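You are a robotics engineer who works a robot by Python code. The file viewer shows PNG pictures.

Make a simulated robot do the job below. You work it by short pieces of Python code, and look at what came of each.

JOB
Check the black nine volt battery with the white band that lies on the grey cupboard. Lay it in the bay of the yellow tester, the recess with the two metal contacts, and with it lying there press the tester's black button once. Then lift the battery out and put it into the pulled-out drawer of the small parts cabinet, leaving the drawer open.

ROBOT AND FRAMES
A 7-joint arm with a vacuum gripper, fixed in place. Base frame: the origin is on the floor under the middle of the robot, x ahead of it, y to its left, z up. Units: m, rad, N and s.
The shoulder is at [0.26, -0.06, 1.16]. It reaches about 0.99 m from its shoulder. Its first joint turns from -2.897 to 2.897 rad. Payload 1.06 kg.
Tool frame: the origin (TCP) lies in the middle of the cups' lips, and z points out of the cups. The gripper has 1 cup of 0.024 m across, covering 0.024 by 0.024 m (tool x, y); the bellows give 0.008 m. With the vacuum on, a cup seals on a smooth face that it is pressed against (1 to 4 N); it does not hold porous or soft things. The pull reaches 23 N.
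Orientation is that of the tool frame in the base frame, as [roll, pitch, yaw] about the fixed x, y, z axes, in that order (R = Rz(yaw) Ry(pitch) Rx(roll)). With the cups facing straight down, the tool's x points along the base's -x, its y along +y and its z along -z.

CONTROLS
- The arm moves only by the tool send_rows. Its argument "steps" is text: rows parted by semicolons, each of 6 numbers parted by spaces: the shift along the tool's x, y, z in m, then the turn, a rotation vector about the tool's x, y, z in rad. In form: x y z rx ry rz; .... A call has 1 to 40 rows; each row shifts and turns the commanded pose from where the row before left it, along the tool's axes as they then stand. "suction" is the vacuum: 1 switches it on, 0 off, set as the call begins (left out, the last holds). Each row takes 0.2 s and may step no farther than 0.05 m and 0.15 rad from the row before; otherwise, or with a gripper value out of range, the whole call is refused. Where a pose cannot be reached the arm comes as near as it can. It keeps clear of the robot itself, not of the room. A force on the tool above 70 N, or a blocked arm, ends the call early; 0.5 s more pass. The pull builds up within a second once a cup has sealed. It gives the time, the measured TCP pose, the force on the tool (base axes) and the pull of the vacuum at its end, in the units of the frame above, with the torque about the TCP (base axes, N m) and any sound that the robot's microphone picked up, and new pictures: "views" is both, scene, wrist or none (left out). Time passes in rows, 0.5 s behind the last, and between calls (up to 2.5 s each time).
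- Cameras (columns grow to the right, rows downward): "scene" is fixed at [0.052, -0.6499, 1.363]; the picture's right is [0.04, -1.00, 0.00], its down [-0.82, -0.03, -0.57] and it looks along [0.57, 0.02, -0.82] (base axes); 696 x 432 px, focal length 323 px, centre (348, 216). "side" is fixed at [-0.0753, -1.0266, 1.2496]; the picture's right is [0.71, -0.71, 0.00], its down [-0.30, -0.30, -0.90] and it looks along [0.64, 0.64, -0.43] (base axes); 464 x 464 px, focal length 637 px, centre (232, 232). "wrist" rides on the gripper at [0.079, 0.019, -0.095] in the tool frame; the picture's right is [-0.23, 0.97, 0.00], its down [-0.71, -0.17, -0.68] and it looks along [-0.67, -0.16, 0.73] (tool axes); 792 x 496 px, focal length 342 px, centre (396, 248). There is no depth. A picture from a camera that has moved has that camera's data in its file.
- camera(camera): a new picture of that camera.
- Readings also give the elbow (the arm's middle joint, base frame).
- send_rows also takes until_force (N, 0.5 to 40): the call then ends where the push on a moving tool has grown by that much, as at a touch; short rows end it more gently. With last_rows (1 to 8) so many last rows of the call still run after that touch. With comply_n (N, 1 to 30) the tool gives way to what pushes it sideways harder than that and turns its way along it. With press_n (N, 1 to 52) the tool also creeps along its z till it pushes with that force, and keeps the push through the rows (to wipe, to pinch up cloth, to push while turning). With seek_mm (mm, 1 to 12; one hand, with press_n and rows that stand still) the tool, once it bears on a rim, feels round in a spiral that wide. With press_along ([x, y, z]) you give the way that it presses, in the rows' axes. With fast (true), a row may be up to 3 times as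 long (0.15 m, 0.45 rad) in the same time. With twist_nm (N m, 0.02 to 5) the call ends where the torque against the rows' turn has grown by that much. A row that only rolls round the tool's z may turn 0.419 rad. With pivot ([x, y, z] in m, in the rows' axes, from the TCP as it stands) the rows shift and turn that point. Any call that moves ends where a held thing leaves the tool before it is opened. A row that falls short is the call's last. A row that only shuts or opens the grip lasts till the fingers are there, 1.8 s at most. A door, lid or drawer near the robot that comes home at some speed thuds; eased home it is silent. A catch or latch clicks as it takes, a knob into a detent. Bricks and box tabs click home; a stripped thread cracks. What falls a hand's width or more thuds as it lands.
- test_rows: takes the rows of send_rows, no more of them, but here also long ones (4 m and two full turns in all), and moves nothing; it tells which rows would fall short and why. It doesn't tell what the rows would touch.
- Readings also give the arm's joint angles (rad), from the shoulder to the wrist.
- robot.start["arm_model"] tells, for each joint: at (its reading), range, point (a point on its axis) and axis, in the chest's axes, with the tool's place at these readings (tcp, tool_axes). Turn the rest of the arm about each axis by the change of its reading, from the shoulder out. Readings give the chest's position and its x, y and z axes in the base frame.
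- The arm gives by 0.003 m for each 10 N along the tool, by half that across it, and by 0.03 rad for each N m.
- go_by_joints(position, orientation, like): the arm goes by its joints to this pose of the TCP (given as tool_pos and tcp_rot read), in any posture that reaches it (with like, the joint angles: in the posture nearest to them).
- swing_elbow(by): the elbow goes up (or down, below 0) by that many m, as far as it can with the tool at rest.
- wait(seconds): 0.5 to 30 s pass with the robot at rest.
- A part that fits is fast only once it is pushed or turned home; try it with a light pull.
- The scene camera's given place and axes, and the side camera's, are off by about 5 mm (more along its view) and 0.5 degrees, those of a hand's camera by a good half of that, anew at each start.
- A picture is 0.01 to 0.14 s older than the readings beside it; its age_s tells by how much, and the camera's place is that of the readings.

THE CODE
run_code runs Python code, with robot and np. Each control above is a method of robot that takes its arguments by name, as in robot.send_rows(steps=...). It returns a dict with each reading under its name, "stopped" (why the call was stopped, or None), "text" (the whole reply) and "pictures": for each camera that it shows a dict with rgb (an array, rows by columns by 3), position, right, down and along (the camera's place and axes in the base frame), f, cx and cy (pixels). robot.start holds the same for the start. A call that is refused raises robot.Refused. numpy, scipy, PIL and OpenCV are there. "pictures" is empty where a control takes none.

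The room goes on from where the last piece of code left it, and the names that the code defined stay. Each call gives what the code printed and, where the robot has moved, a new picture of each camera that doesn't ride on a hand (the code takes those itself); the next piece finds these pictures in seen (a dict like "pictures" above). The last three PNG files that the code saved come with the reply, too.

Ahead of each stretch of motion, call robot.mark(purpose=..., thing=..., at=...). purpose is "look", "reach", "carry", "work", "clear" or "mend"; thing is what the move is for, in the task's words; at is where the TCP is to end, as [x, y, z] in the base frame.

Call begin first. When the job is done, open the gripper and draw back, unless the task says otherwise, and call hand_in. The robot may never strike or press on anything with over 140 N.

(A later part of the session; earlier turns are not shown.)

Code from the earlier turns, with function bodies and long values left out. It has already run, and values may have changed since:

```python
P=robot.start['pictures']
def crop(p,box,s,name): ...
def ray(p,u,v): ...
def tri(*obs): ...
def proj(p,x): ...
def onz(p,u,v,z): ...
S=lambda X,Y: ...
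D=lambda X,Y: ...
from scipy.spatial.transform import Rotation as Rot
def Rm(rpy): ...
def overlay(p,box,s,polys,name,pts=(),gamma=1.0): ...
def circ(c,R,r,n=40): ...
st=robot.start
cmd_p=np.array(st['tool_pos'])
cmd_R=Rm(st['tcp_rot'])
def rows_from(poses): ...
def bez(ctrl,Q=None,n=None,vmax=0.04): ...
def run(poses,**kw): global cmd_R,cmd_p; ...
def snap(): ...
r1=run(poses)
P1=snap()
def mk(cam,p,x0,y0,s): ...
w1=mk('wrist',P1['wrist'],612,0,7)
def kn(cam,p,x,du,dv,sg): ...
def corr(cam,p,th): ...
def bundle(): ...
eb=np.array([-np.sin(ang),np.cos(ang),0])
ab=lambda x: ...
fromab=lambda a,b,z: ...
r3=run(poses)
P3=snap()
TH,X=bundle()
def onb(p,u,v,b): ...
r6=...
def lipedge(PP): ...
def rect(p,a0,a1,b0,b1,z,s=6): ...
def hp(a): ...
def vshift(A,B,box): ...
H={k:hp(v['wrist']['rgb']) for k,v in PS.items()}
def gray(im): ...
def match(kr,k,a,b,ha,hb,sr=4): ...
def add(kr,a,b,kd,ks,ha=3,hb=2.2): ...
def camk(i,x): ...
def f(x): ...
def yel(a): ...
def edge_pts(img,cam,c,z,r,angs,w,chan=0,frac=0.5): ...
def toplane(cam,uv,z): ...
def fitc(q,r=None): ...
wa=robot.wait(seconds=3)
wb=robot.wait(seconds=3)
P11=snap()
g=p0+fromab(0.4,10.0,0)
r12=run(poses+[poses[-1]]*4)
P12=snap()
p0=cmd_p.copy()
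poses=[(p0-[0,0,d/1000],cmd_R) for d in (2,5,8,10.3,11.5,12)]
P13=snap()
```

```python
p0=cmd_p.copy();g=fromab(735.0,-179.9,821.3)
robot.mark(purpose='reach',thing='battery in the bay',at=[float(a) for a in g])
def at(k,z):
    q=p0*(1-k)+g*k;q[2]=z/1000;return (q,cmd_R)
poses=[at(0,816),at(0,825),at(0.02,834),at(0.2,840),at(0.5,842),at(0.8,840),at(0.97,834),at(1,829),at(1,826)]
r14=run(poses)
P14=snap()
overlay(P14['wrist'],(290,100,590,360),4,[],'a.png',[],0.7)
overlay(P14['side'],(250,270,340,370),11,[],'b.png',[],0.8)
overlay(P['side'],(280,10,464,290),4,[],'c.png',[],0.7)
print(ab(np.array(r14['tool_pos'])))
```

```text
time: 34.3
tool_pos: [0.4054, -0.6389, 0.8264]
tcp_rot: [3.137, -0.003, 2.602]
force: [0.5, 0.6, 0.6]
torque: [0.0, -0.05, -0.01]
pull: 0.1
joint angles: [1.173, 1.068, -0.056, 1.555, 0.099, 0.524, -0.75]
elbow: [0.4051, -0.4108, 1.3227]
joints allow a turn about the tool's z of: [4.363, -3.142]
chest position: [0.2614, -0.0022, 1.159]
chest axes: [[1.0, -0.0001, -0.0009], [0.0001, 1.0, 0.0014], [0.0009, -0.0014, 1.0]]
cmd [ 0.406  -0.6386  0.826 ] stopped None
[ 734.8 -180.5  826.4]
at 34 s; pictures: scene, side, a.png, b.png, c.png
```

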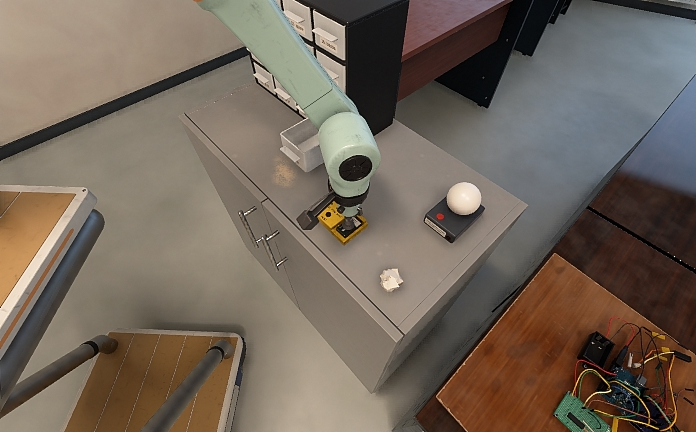

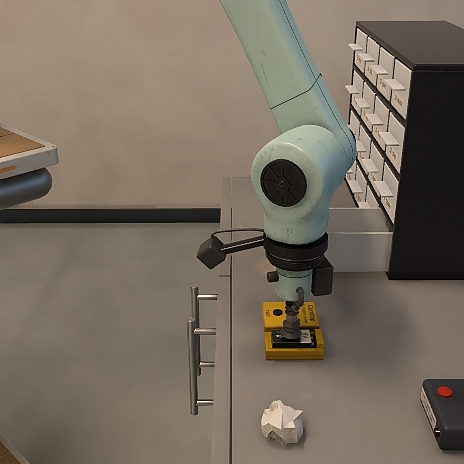

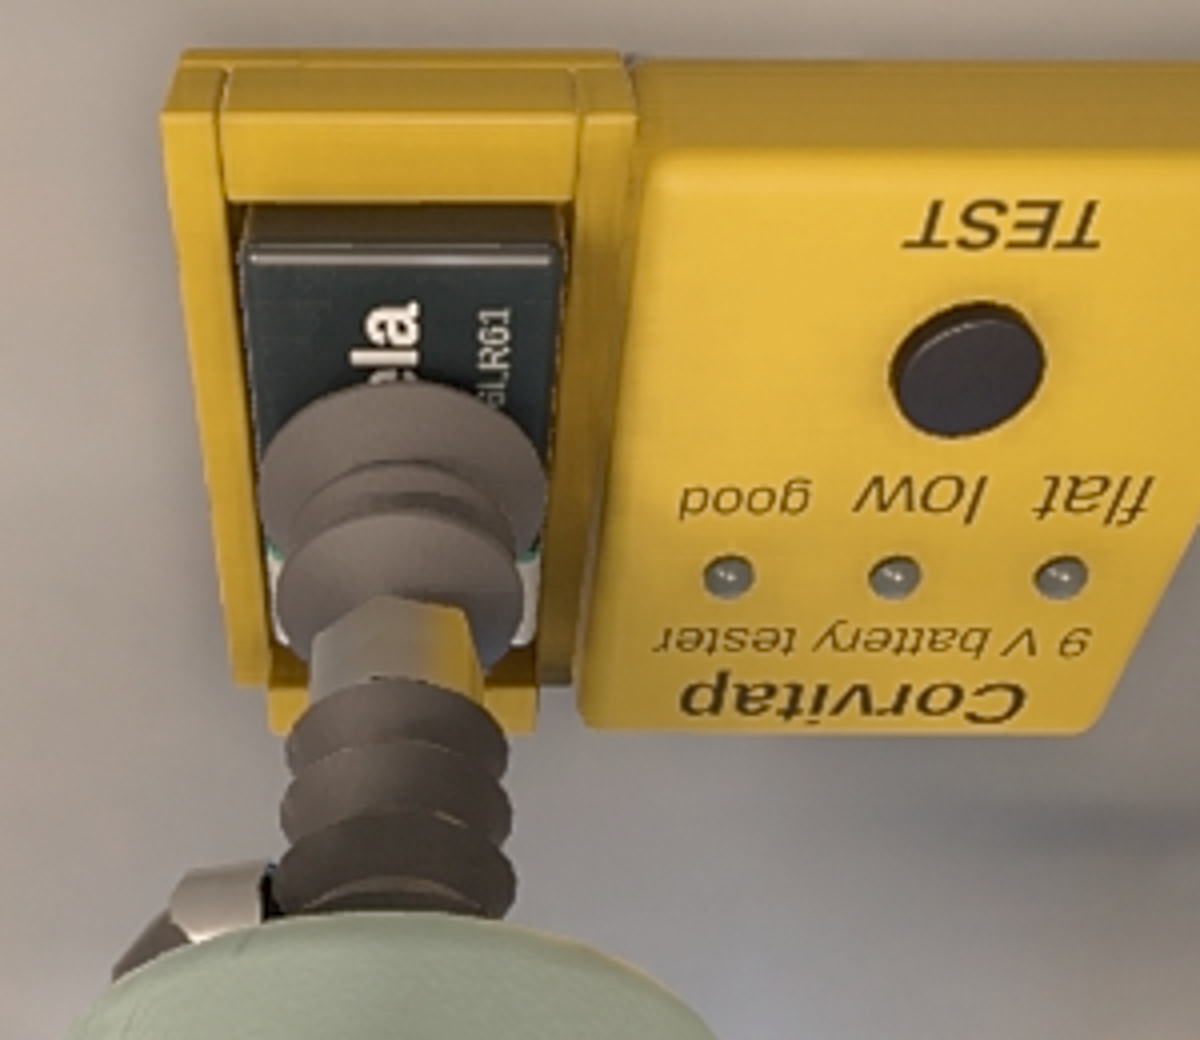

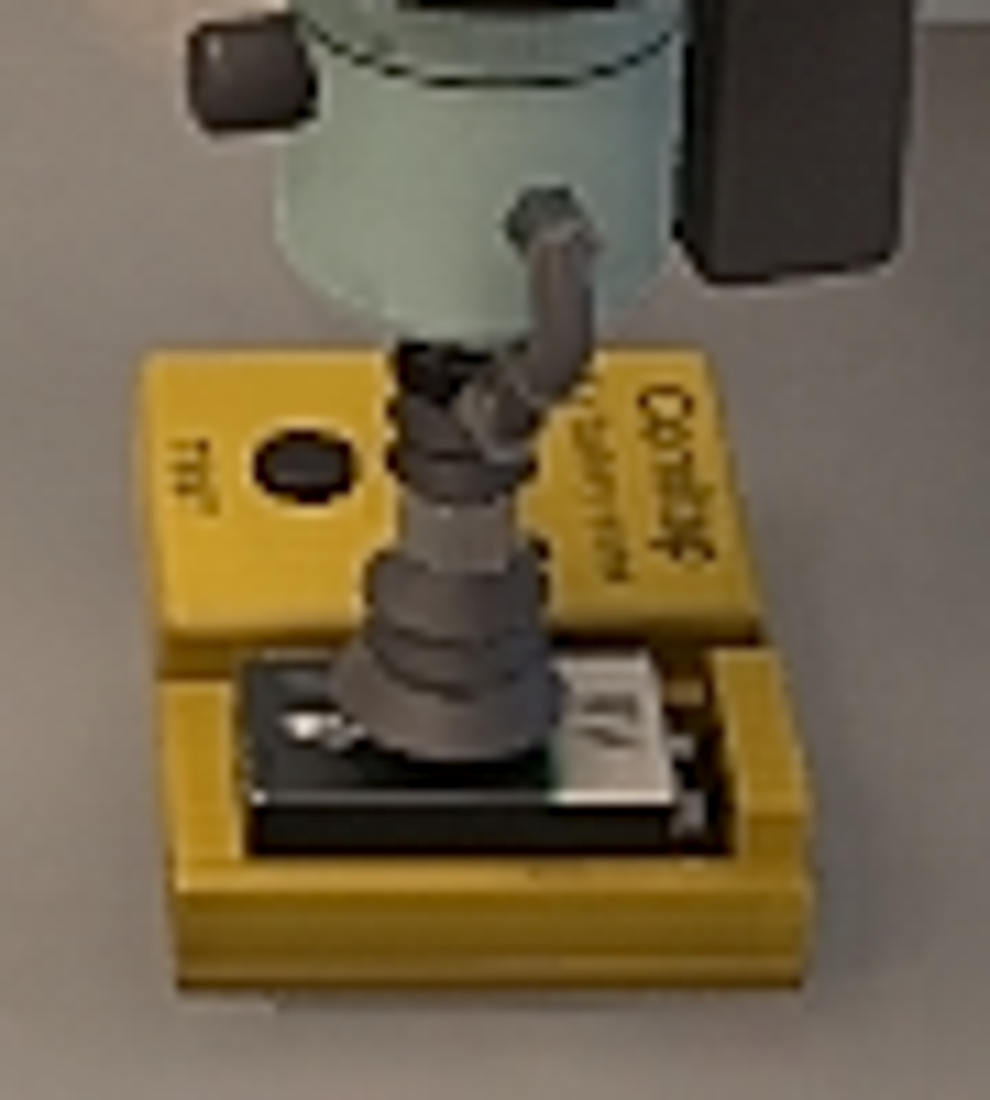

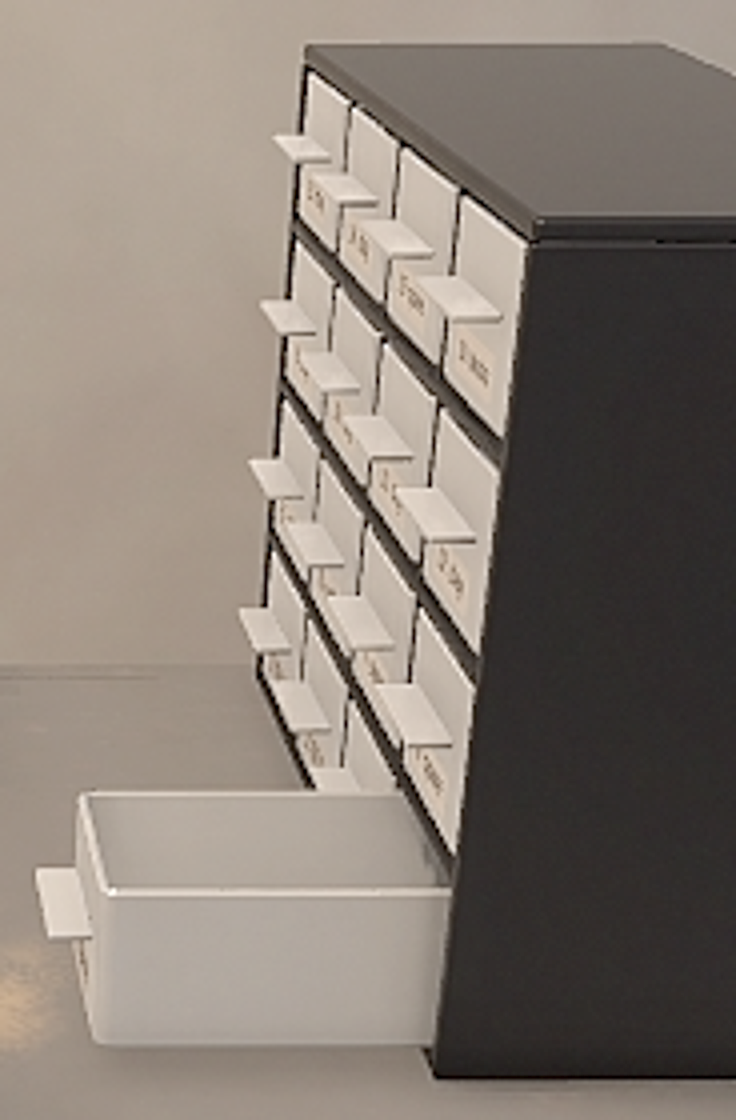

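```python
p0=cmd_p.copy()
poses=[(np.array([p0[0],p0[1],z/1000]),cmd_R) for z in (824,822,820.5,819.2,818,817,816.2)]
r15=run(poses,suction=1,until_force=2.5)
print(ab(np.array(r15['tool_pos'])))
P15=snap()
Sc=corr('side',P['side'],TH);Cc=corr('scene',P['scene'],TH)
s4=lambda X,Y:(280+X/4,10+Y/4)
print('cab top',ab(onb(Sc,*s4(534,222),-17)))
for X_,Y_ in((447,320),(423,541),(402,744),(42,936)):print('handle tip',ab(onb(Sc,*s4(X_,Y_),8)))
tp=np.array(r15['tool_pos'])
cs=[circ(tp+[0,0,h],np.eye(3),r) for h,r in((0.13,0.04),(0.2,0.055),(0.24,0.06))]
overlay(corr('side',P15['side'],TH),(180,0,400,360),3,cs,'a.png',[tp+[0,0,.2]],0.8)
overlay(corr('scene',P15['scene'],TH),(200,0,420,250),4,cs,'b.png',[tp+[0,0,.2]],0.8)
```

```text
time: 35.5
tool_pos: [0.4049, -0.639, 0.8225]
tcp_rot: [-3.138, -0.001, 2.604]
force: [0.3, -1.6, 0.4]
torque: [0.02, 0.0, -0.01]
pull: 23.1
joint angles: [1.171, 1.075, -0.058, 1.553, 0.099, 0.511, -0.749]
elbow: [0.4068, -0.4118, 1.3222]
joints allow a turn about the tool's z of: [4.363, -3.142]
chest position: [0.2604, -0.0015, 1.1607]
chest axes: [[1.0, 0.0, -0.0007], [0.0, 1.0, 0.0008], [0.0007, -0.0008, 1.0]]
stopped in row 4: the force on the tool changed by as much as was asked; the commanded pose now lies on the row's line, as far along as the tool got
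cmd [ 0.406  -0.6386  0.8162] stopped stopped in row 4: the force on the tool changed by as much as was asked; the commanded pose now lies on the row's line, as far along as the tool got
[ 734.5 -181.   822.5]
cab top [ 889.9  -17.  1099. ]
handle tip [ 873.4    8.  1063.9]
handle tip [873.    8.  991.1]
handle tip [873.    8.  919.1]
handle tip [752.5   8.  847.8]
at 36 s; pictures: scene, side, a.png, b.png
```

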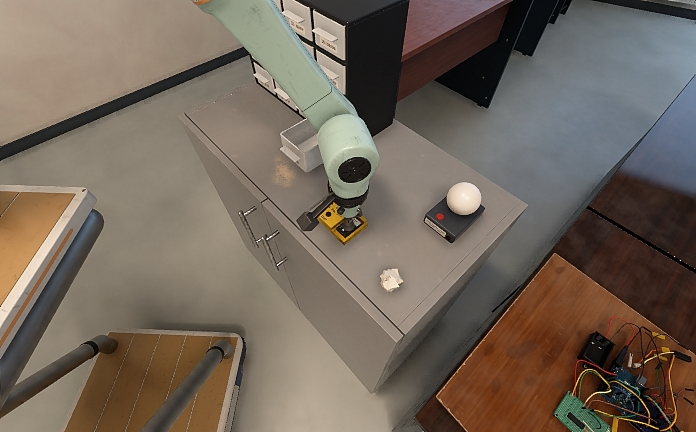

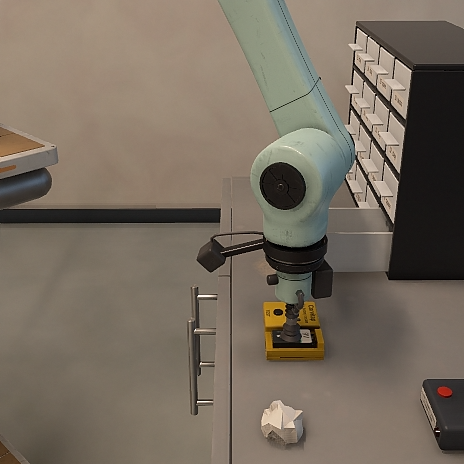

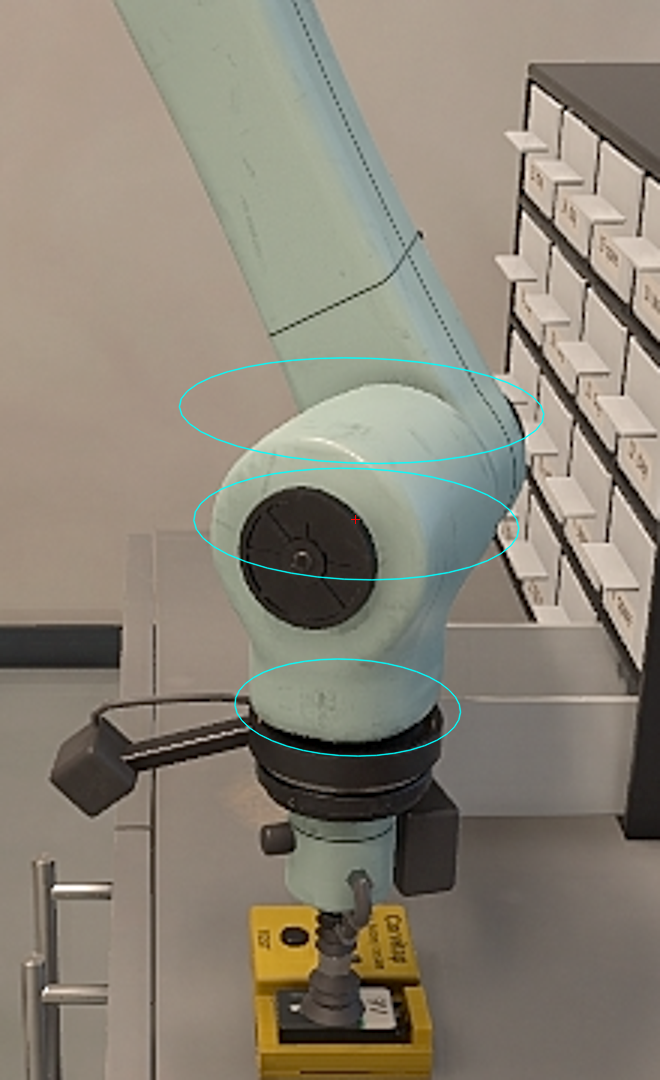

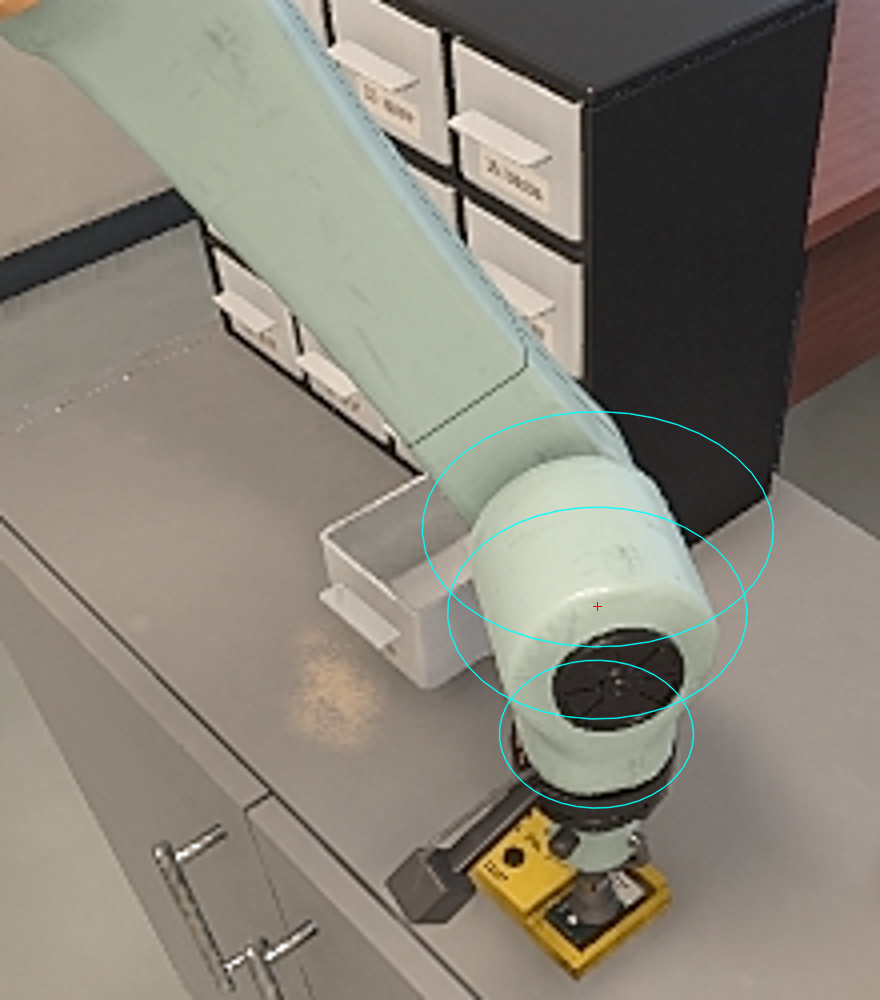

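```python
cmd_p[2]=0.8215
p0=cmd_p.copy()
robot.mark(purpose='carry',thing='battery out of the bay',at=[float(p0[0]),float(p0[1]),0.848])
poses=[(np.array([p0[0],p0[1],z/1000])+fromab(-0.3,0,0),cmd_R) for z in (823,826,830,835,841,846,848)]
r16=run(poses)
P16=snap()
overlay(P16['wrist'],(290,70,570,340),4,[],'a.png',[],0.7)
overlay(P16['side'],(250,270,340,370),11,[],'b.png',[],0.8)
AM=robot.start['arm_model']
def fk(q):
    R=np.eye(3);t=np.zeros(3);pts=[];axs=[]
    for i in range(7):
        p=R@AM['point'][i]+t;a=R@AM['axis'][i];pts.append(p);axs.append(a)
        Ri=Rot.from_rotvec(a/np.linalg.norm(a)*(q[i]-AM['at'][i])).as_matrix();R=Ri@R;t=Ri@(t-p)+p
    c=np.array(st['chest position'])
    return R@AM['tcp']+t+c,R@np.array(AM['tool_axes']).T,np.array(pts)+c,np.array(axs)
for r in (r1,r3,r6,r12,r16):
    p,R,pts,axs=fk(r['joint angles']);print(ab(p),ab(axs[5]))
def ik(q,p,R):
    q=np.array(q,float)
    for _ in range(30):
        c,C,pts,axs=fk(q);e=np.r_[p-c,Rot.from_matrix(R@C.T).as_rotvec()]
        J=np.vstack([np.cross(axs,c-pts).T,axs.T]);q+=np.linalg.pinv(J)@e*0.5
    return q
q=r16['joint angles']
for w_ in((745,-150,910),(780,-50,920),(805,36,905),(807,36,828)):
    q=ik(q,fromab(*w_),cmd_R);print(np.round(q,2),ab(fk(q)[3][5]))
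```

```text
time: 37.2
tool_pos: [0.4046, -0.6371, 0.8496]
tcp_rot: [-3.138, -0.001, 2.604]
force: [-0.1, 0.3, -0.9]
torque: [-0.01, 0.01, 0.01]
pull: 22.8
joint angles: [1.168, 1.021, -0.063, 1.581, 0.099, 0.538, -0.749]
elbow: [0.406, -0.4031, 1.3425]
joints allow a turn about the tool's z of: [4.363, -3.142]
chest position: [0.2604, -0.0015, 1.1607]
chest axes: [[1.0, 0.0, -0.0007], [0.0, 1.0, 0.0008], [0.0007, -0.0008, 1.0]]
cmd [ 0.4058 -0.6384  0.848 ] stopped None
[ 792.5 -295.1  856.6] [537.9 843.    1.4]
[ 733.3 -182.   848.8] [507.  862.    1.3]
[ 723.8 -132.   836.5] [471.4 882.    0.5]
[ 722.2 -122.5  827.1] [461.  887.4  -0.1]
[ 734.  -180.1  852.3] [498.1 867.2  -2.2]
[ 1.1   0.91 -0.08  1.63  0.1   0.61 -0.71] [456.1 890.    0. ]
[ 0.91  0.88 -0.1   1.66  0.13  0.61 -0.54] [305.6 952.2   0. ]
[ 0.75  0.91 -0.1   1.64  0.15  0.6  -0.4 ] [169.4 985.6   0. ]
[ 0.76  1.06 -0.08  1.58  0.15  0.5  -0.41] [173. 985.   0.]
at 37 s; pictures: scene, side, a.png, b.png
```

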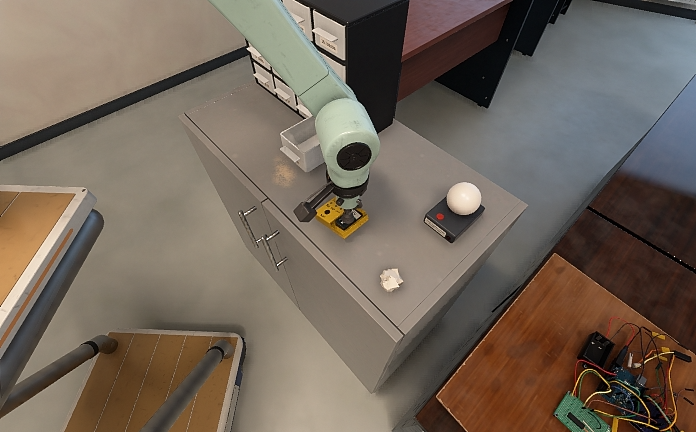

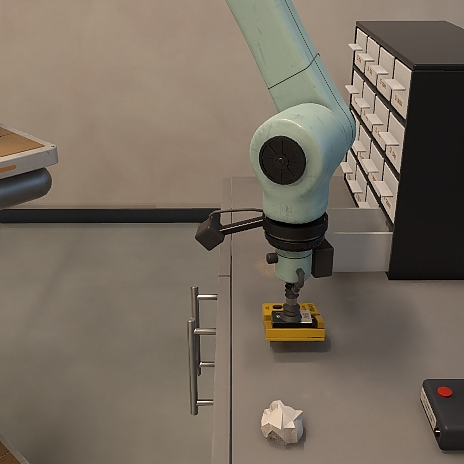

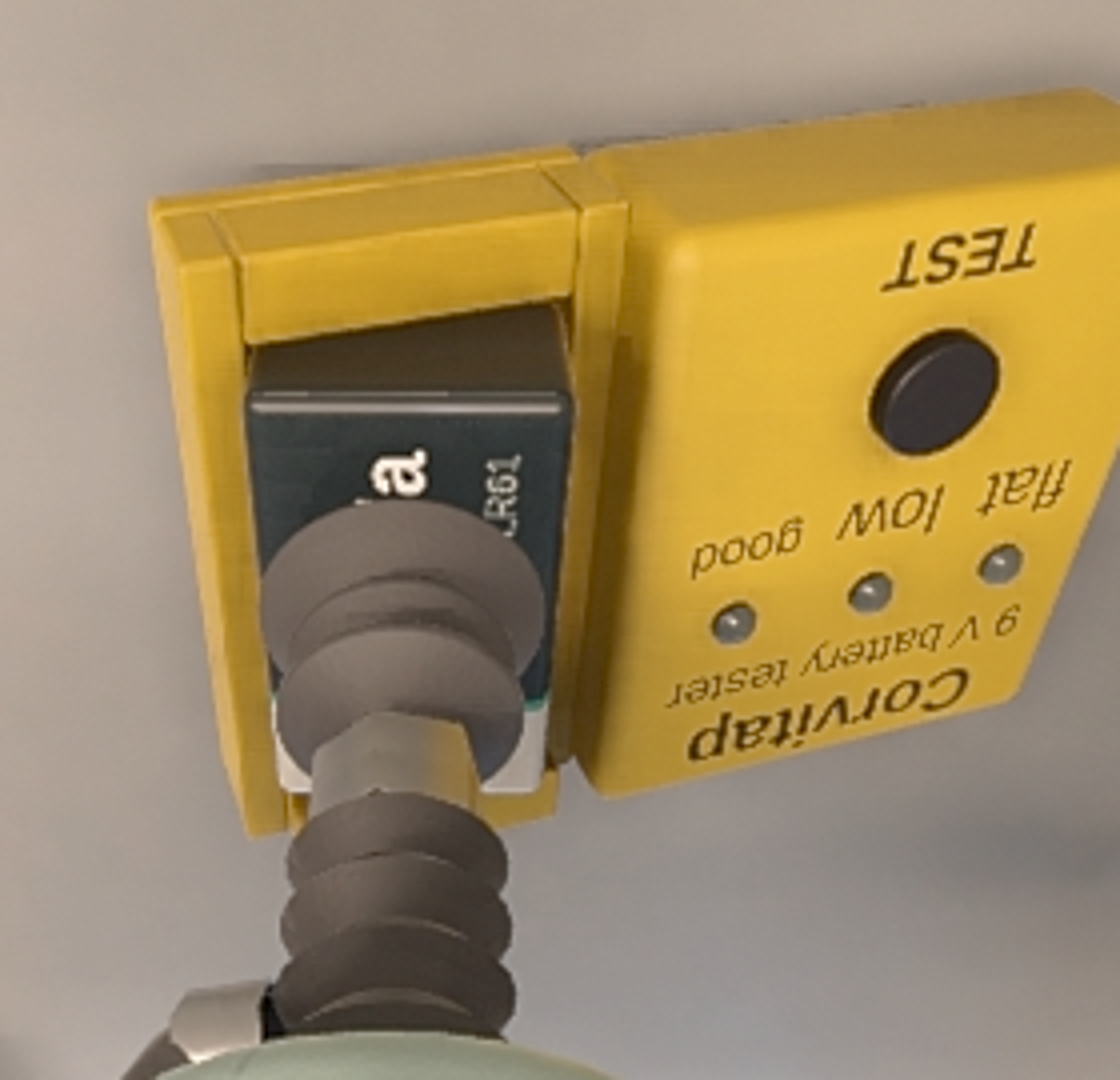

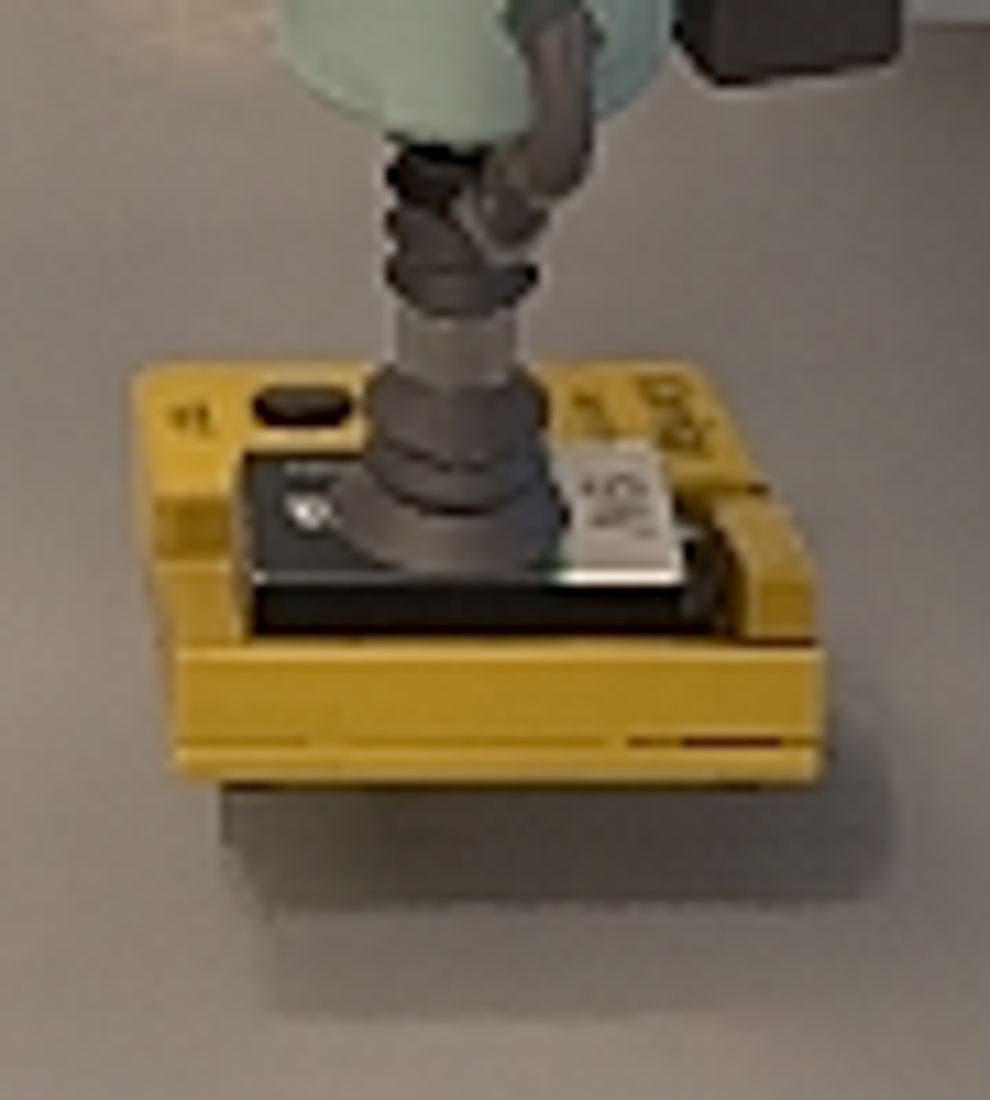

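```python
W1c=corr('wrist',P1['wrist'],TH)
for top,rest in (((795,657),[(745,541),(672,514)]),((900,657),[(835,540),(805,512)]),((550,655),[(497,535),(445,508)]),((650,655),[(590,535),(550,507)])):
    for zt in (0.8215,0.820):
        t=onz(W1c,*w1(*top)[2:],zt);print(ab(t),[ab(onb(W1c,*w1(*r)[2:],1000*t@eb)) for r in rest])
overlay(P3['side'],(300,315,330,355),26,[],'a.png',[],0.5)
overlay(P['side'],(300,322,330,355),26,[],'b.png',[],0.5)
overlay(P16['side'],(295,300,332,350),22,[],'c.png',[],0.5)
```

```text
[ 760.7 -176.8  821.5] [array([ 757.3, -176.8,  814.7]), array([ 757.6, -176.8,  809.3])]
[ 761.3 -175.4  820. ] [array([ 757.8, -175.4,  813.1]), array([ 758.1, -175.4,  807.7])]
[ 760.8 -171.5  821.5] [array([ 757.6, -171.5,  814. ]), array([ 757. , -171.5,  811.2])]
[ 761.4 -170.   820. ] [array([ 758.1, -170. ,  812.4]), array([ 757.5, -170. ,  809.6])]
[ 760.5 -189.3  821.5] [array([ 757. , -189.3,  814. ]), array([ 757. , -189.3,  809.6])]
[ 761.  -188.1  820. ] [array([ 757.5, -188.1,  812.5]), array([ 757.5, -188.1,  807.9])]
[ 760.5 -184.2  821.5] [array([ 757.2, -184.2,  813.8]), array([ 756.9, -184.2,  810.2])]
[ 761.1 -182.9  820. ] [array([ 757.7, -182.9,  812.2]), array([ 757.4, -182.9,  808.6])]
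at 37 s; pictures: a.png, b.png, c.png
```

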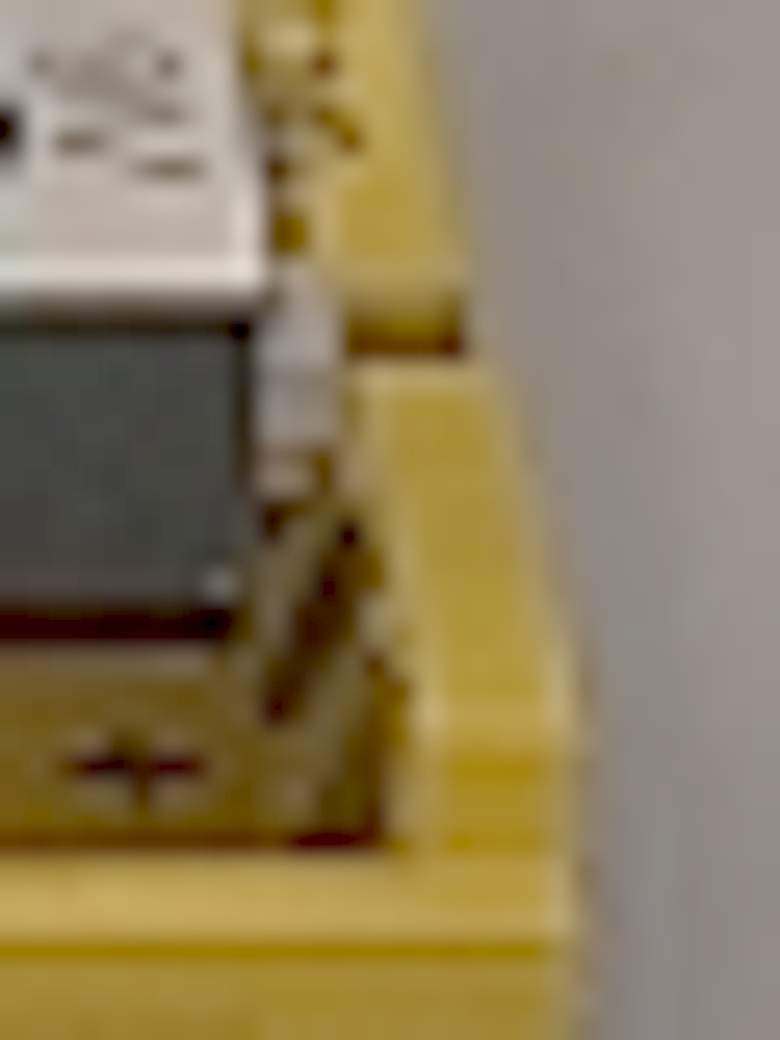

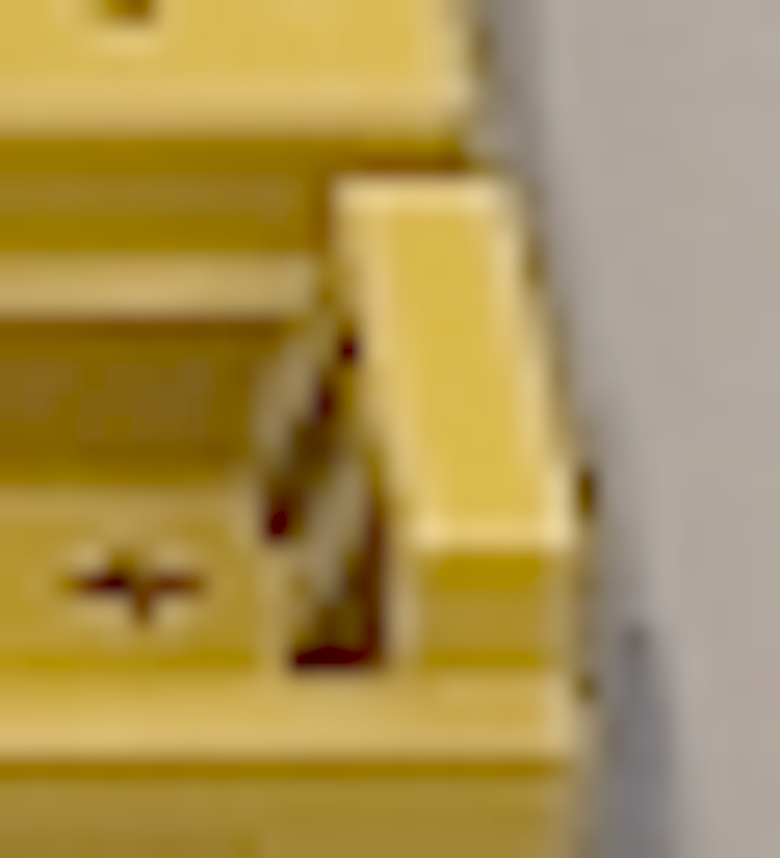

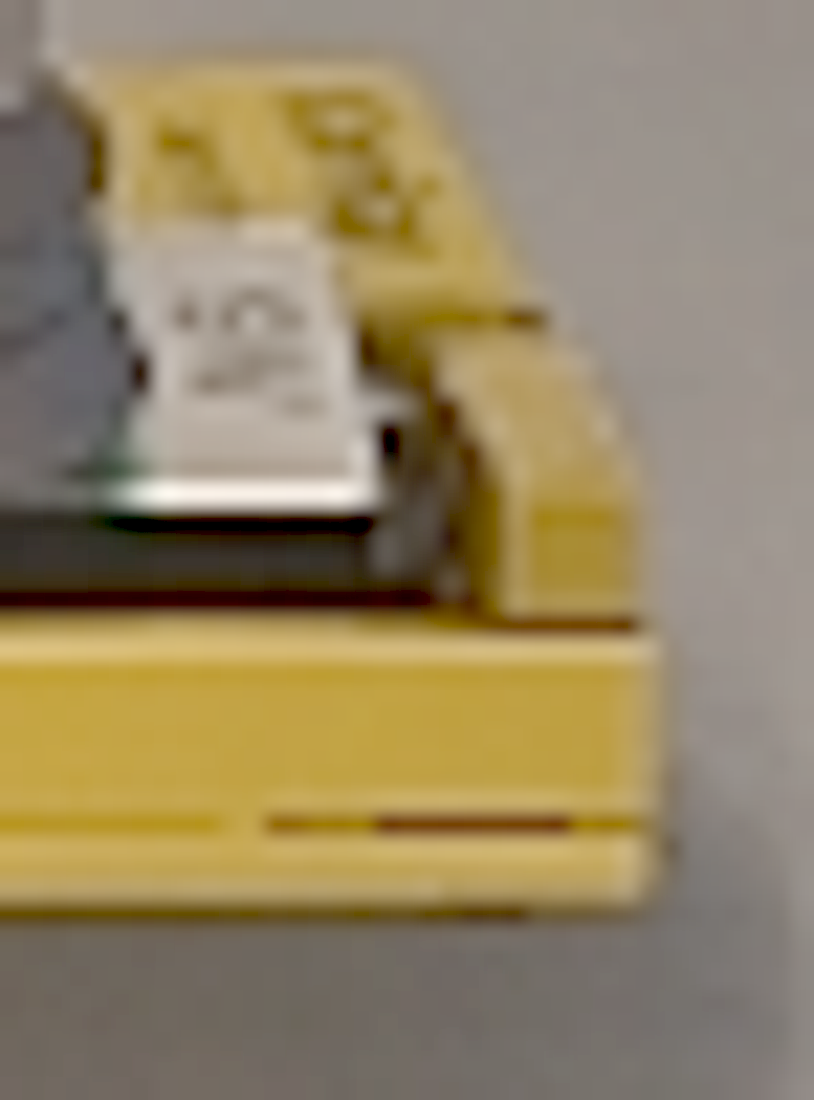

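```python
p0=cmd_p.copy()
robot.mark(purpose='mend',thing='yellow tester, set back flat',at=[float(p0[0]),float(p0[1]),0.822])
poses=[(np.array([p0[0],p0[1],z/1000]),cmd_R) for z in (846,842,837.5,833,829,826,823.8,822.2,821.1,820.4)]
r17=run(poses+[poses[-1]]*2,until_force=7)
print(ab(np.array(r17['tool_pos'])))
P17=snap()
overlay(P17['wrist'],(290,100,590,360),4,[],'a.png',[],0.7)
overlay(P17['side'],(250,270,340,370),11,[],'b.png',[],0.8)
```

```text
time: 38.9
tool_pos: [0.4041, -0.6386, 0.8324]
tcp_rot: [-3.138, -0.001, 2.604]
force: [0.0, 0.3, 0.1]
torque: [0.02, -0.05, 0.0]
pull: 23.3
joint angles: [1.173, 1.056, -0.059, 1.566, 0.098, 0.52, -0.749]
elbow: [0.4077, -0.413, 1.3295]
joints allow a turn about the tool's z of: [4.363, -3.142]
chest position: [0.2603, -0.0015, 1.1607]
chest axes: [[1.0, 0.0, -0.0007], [0.0, 1.0, 0.0008], [0.0007, -0.0008, 1.0]]
stopped in row 6: the force on the tool changed by as much as was asked; the commanded pose now lies on the row's line, as far along as the tool got
cmd [ 0.4058 -0.6384  0.8204] stopped stopped in row 6: the force on the tool changed by as much as was asked; the commanded pose now lies on the row's line, as far along as the tool got
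[ 733.7 -181.2  832.4]
at 39 s; pictures: scene, side, a.png, b.png
```

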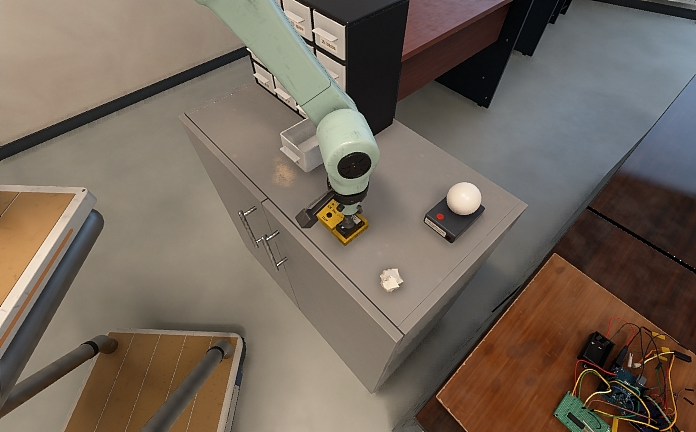

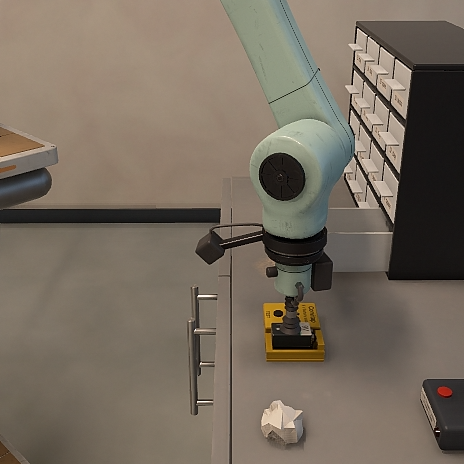

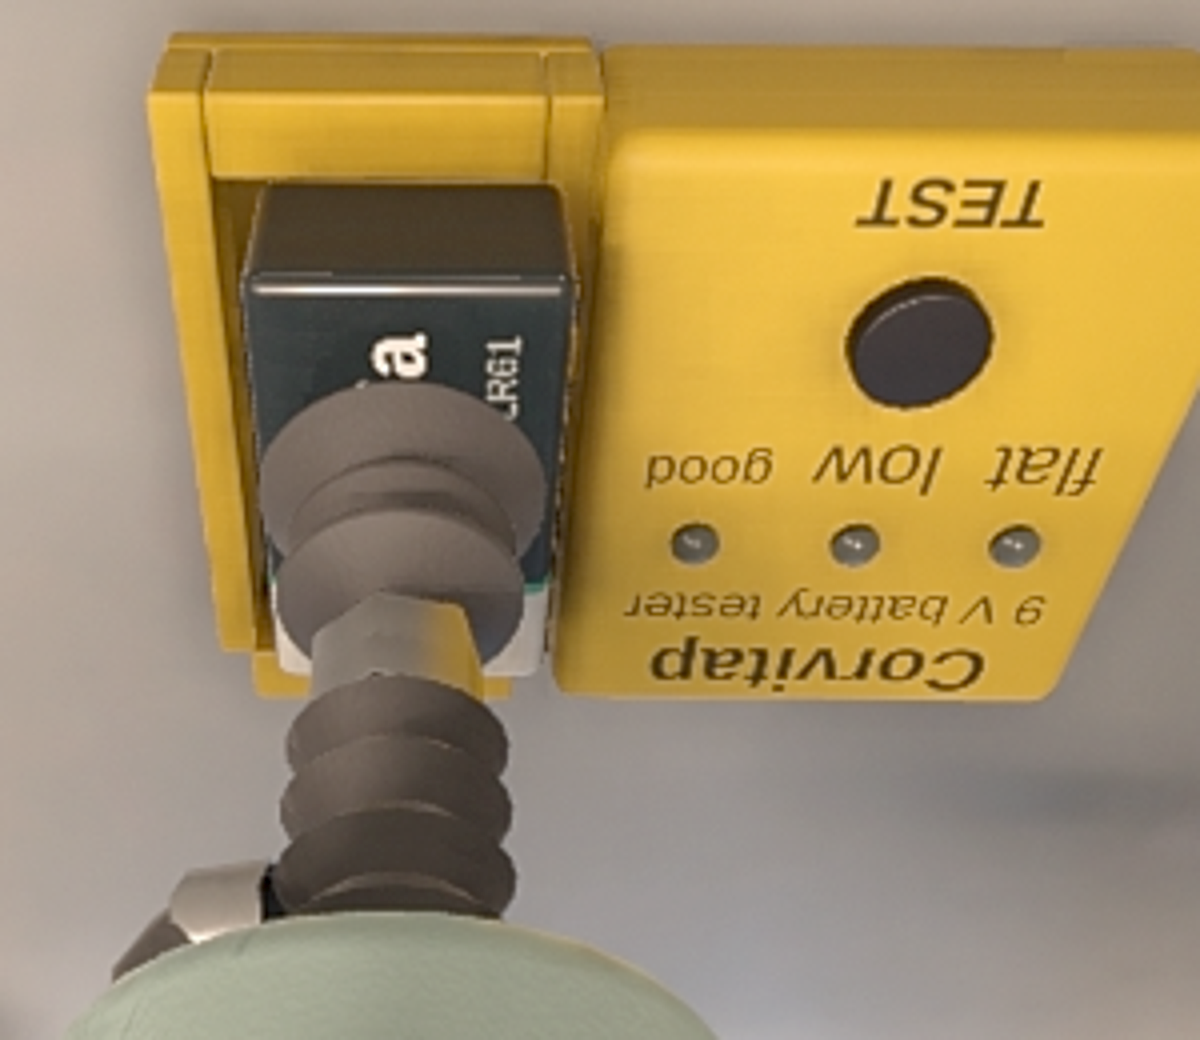

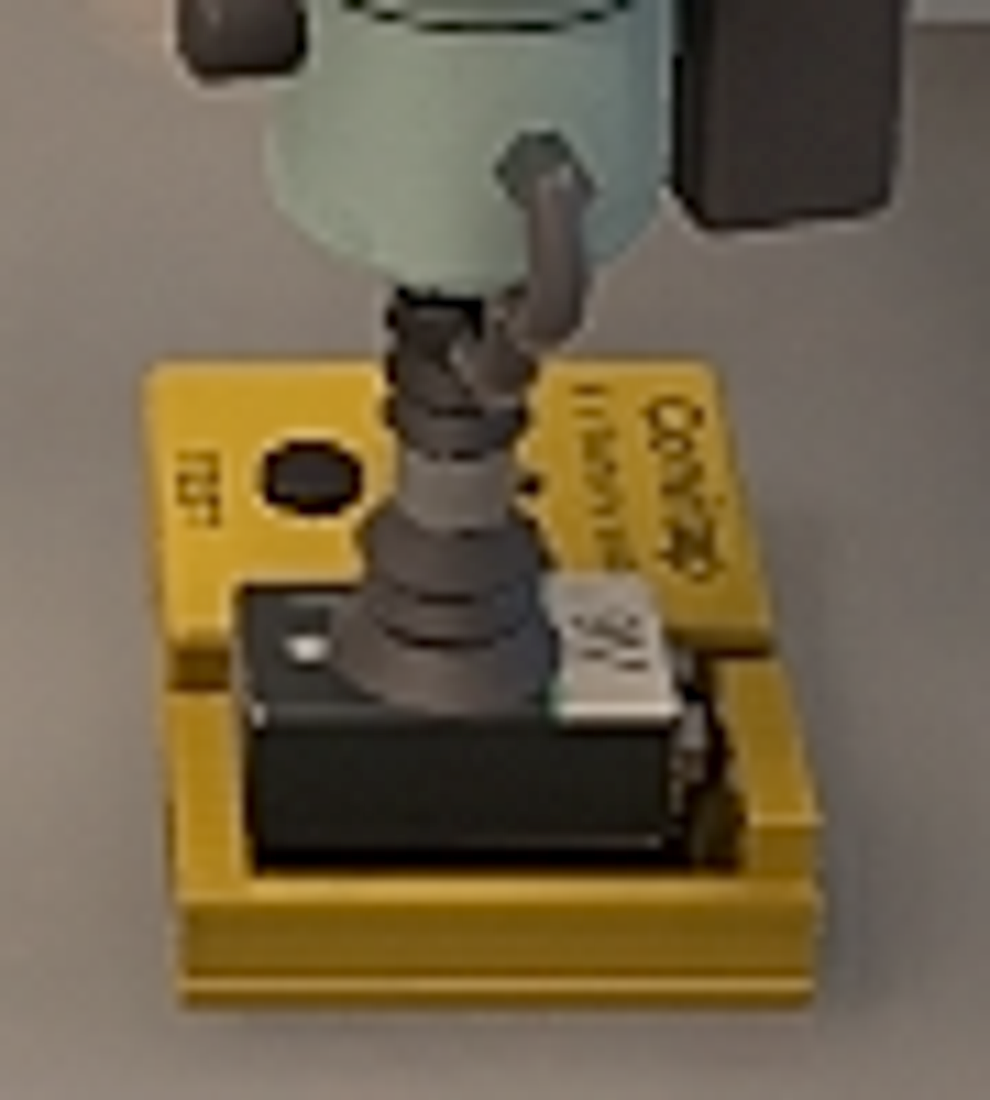

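```python
cmd_p[2]=0.8311
tg=fromab(801,36,900)
poses=bez([cmd_p+[0,0,0.09],fromab(738,-150,945),fromab(790,25,950),tg],n=14)
for q,_ in poses:print(ab(q))
t=robot.test_rows(steps=rows_from(poses));print(t['text'])
if 'every row' in t['text']:
    robot.mark(purpose='carry',thing='battery to the pulled-out drawer',at=[float(a) for a in fromab(806,36,829)])
    r18=run(poses)
    print(ab(np.array(r18['tool_pos'])),ab(fk(r18['joint angles'])[3][5]))
    P18=snap()
    overlay(P18['wrist'],(0,0,792,496),2,[],'a.png',[],1)
    overlay(P18['side'],(220,0,464,290),4,[],'b.png',[],0.8)
```

```text
[ 734.7 -179.9  835.5]
[ 734.8 -179.4  847.7]
[ 735.2 -177.1  866.4]
[ 736.8 -169.4  889.1]
[ 741.  -151.8  910.3]
[ 747.9 -125.6  924.4]
[756.3 -95.7 931.8]
[765.2 -65.1 934.5]
[774.3 -35.8 933.5]
[782.8  -9.4 929.4]
[790.4  12.4 922.5]
[796.4  27.6 913.3]
[800.   34.7 904. ]
[801.  36. 900.]
every row is in reach
time: 42.0
tool_pos: [0.6028, -0.5299, 0.9022]
tcp_rot: [3.139, -0.005, 2.606]
force: [-0.6, 0.8, -0.7]
torque: [0.03, -0.02, 0.02]
pull: 22.4
joint angles: [0.756, 0.906, -0.096, 1.656, 0.138, 0.59, -0.394]
elbow: [0.5109, -0.3013, 1.3814]
joints allow a turn about the tool's z of: [4.014, -3.491]
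chest position: [0.2605, -0.0013, 1.1607]
chest axes: [[1.0, 0.0, -0.0009], [0.0, 1.0, 0.0006], [0.0009, -0.0006, 1.0]]
cmd [ 0.603  -0.5284  0.9   ] stopped None
[801.8  34.8 902.2] [165.3 986.3   0.7]
at 42 s; pictures: scene, side, a.png, b.png
```

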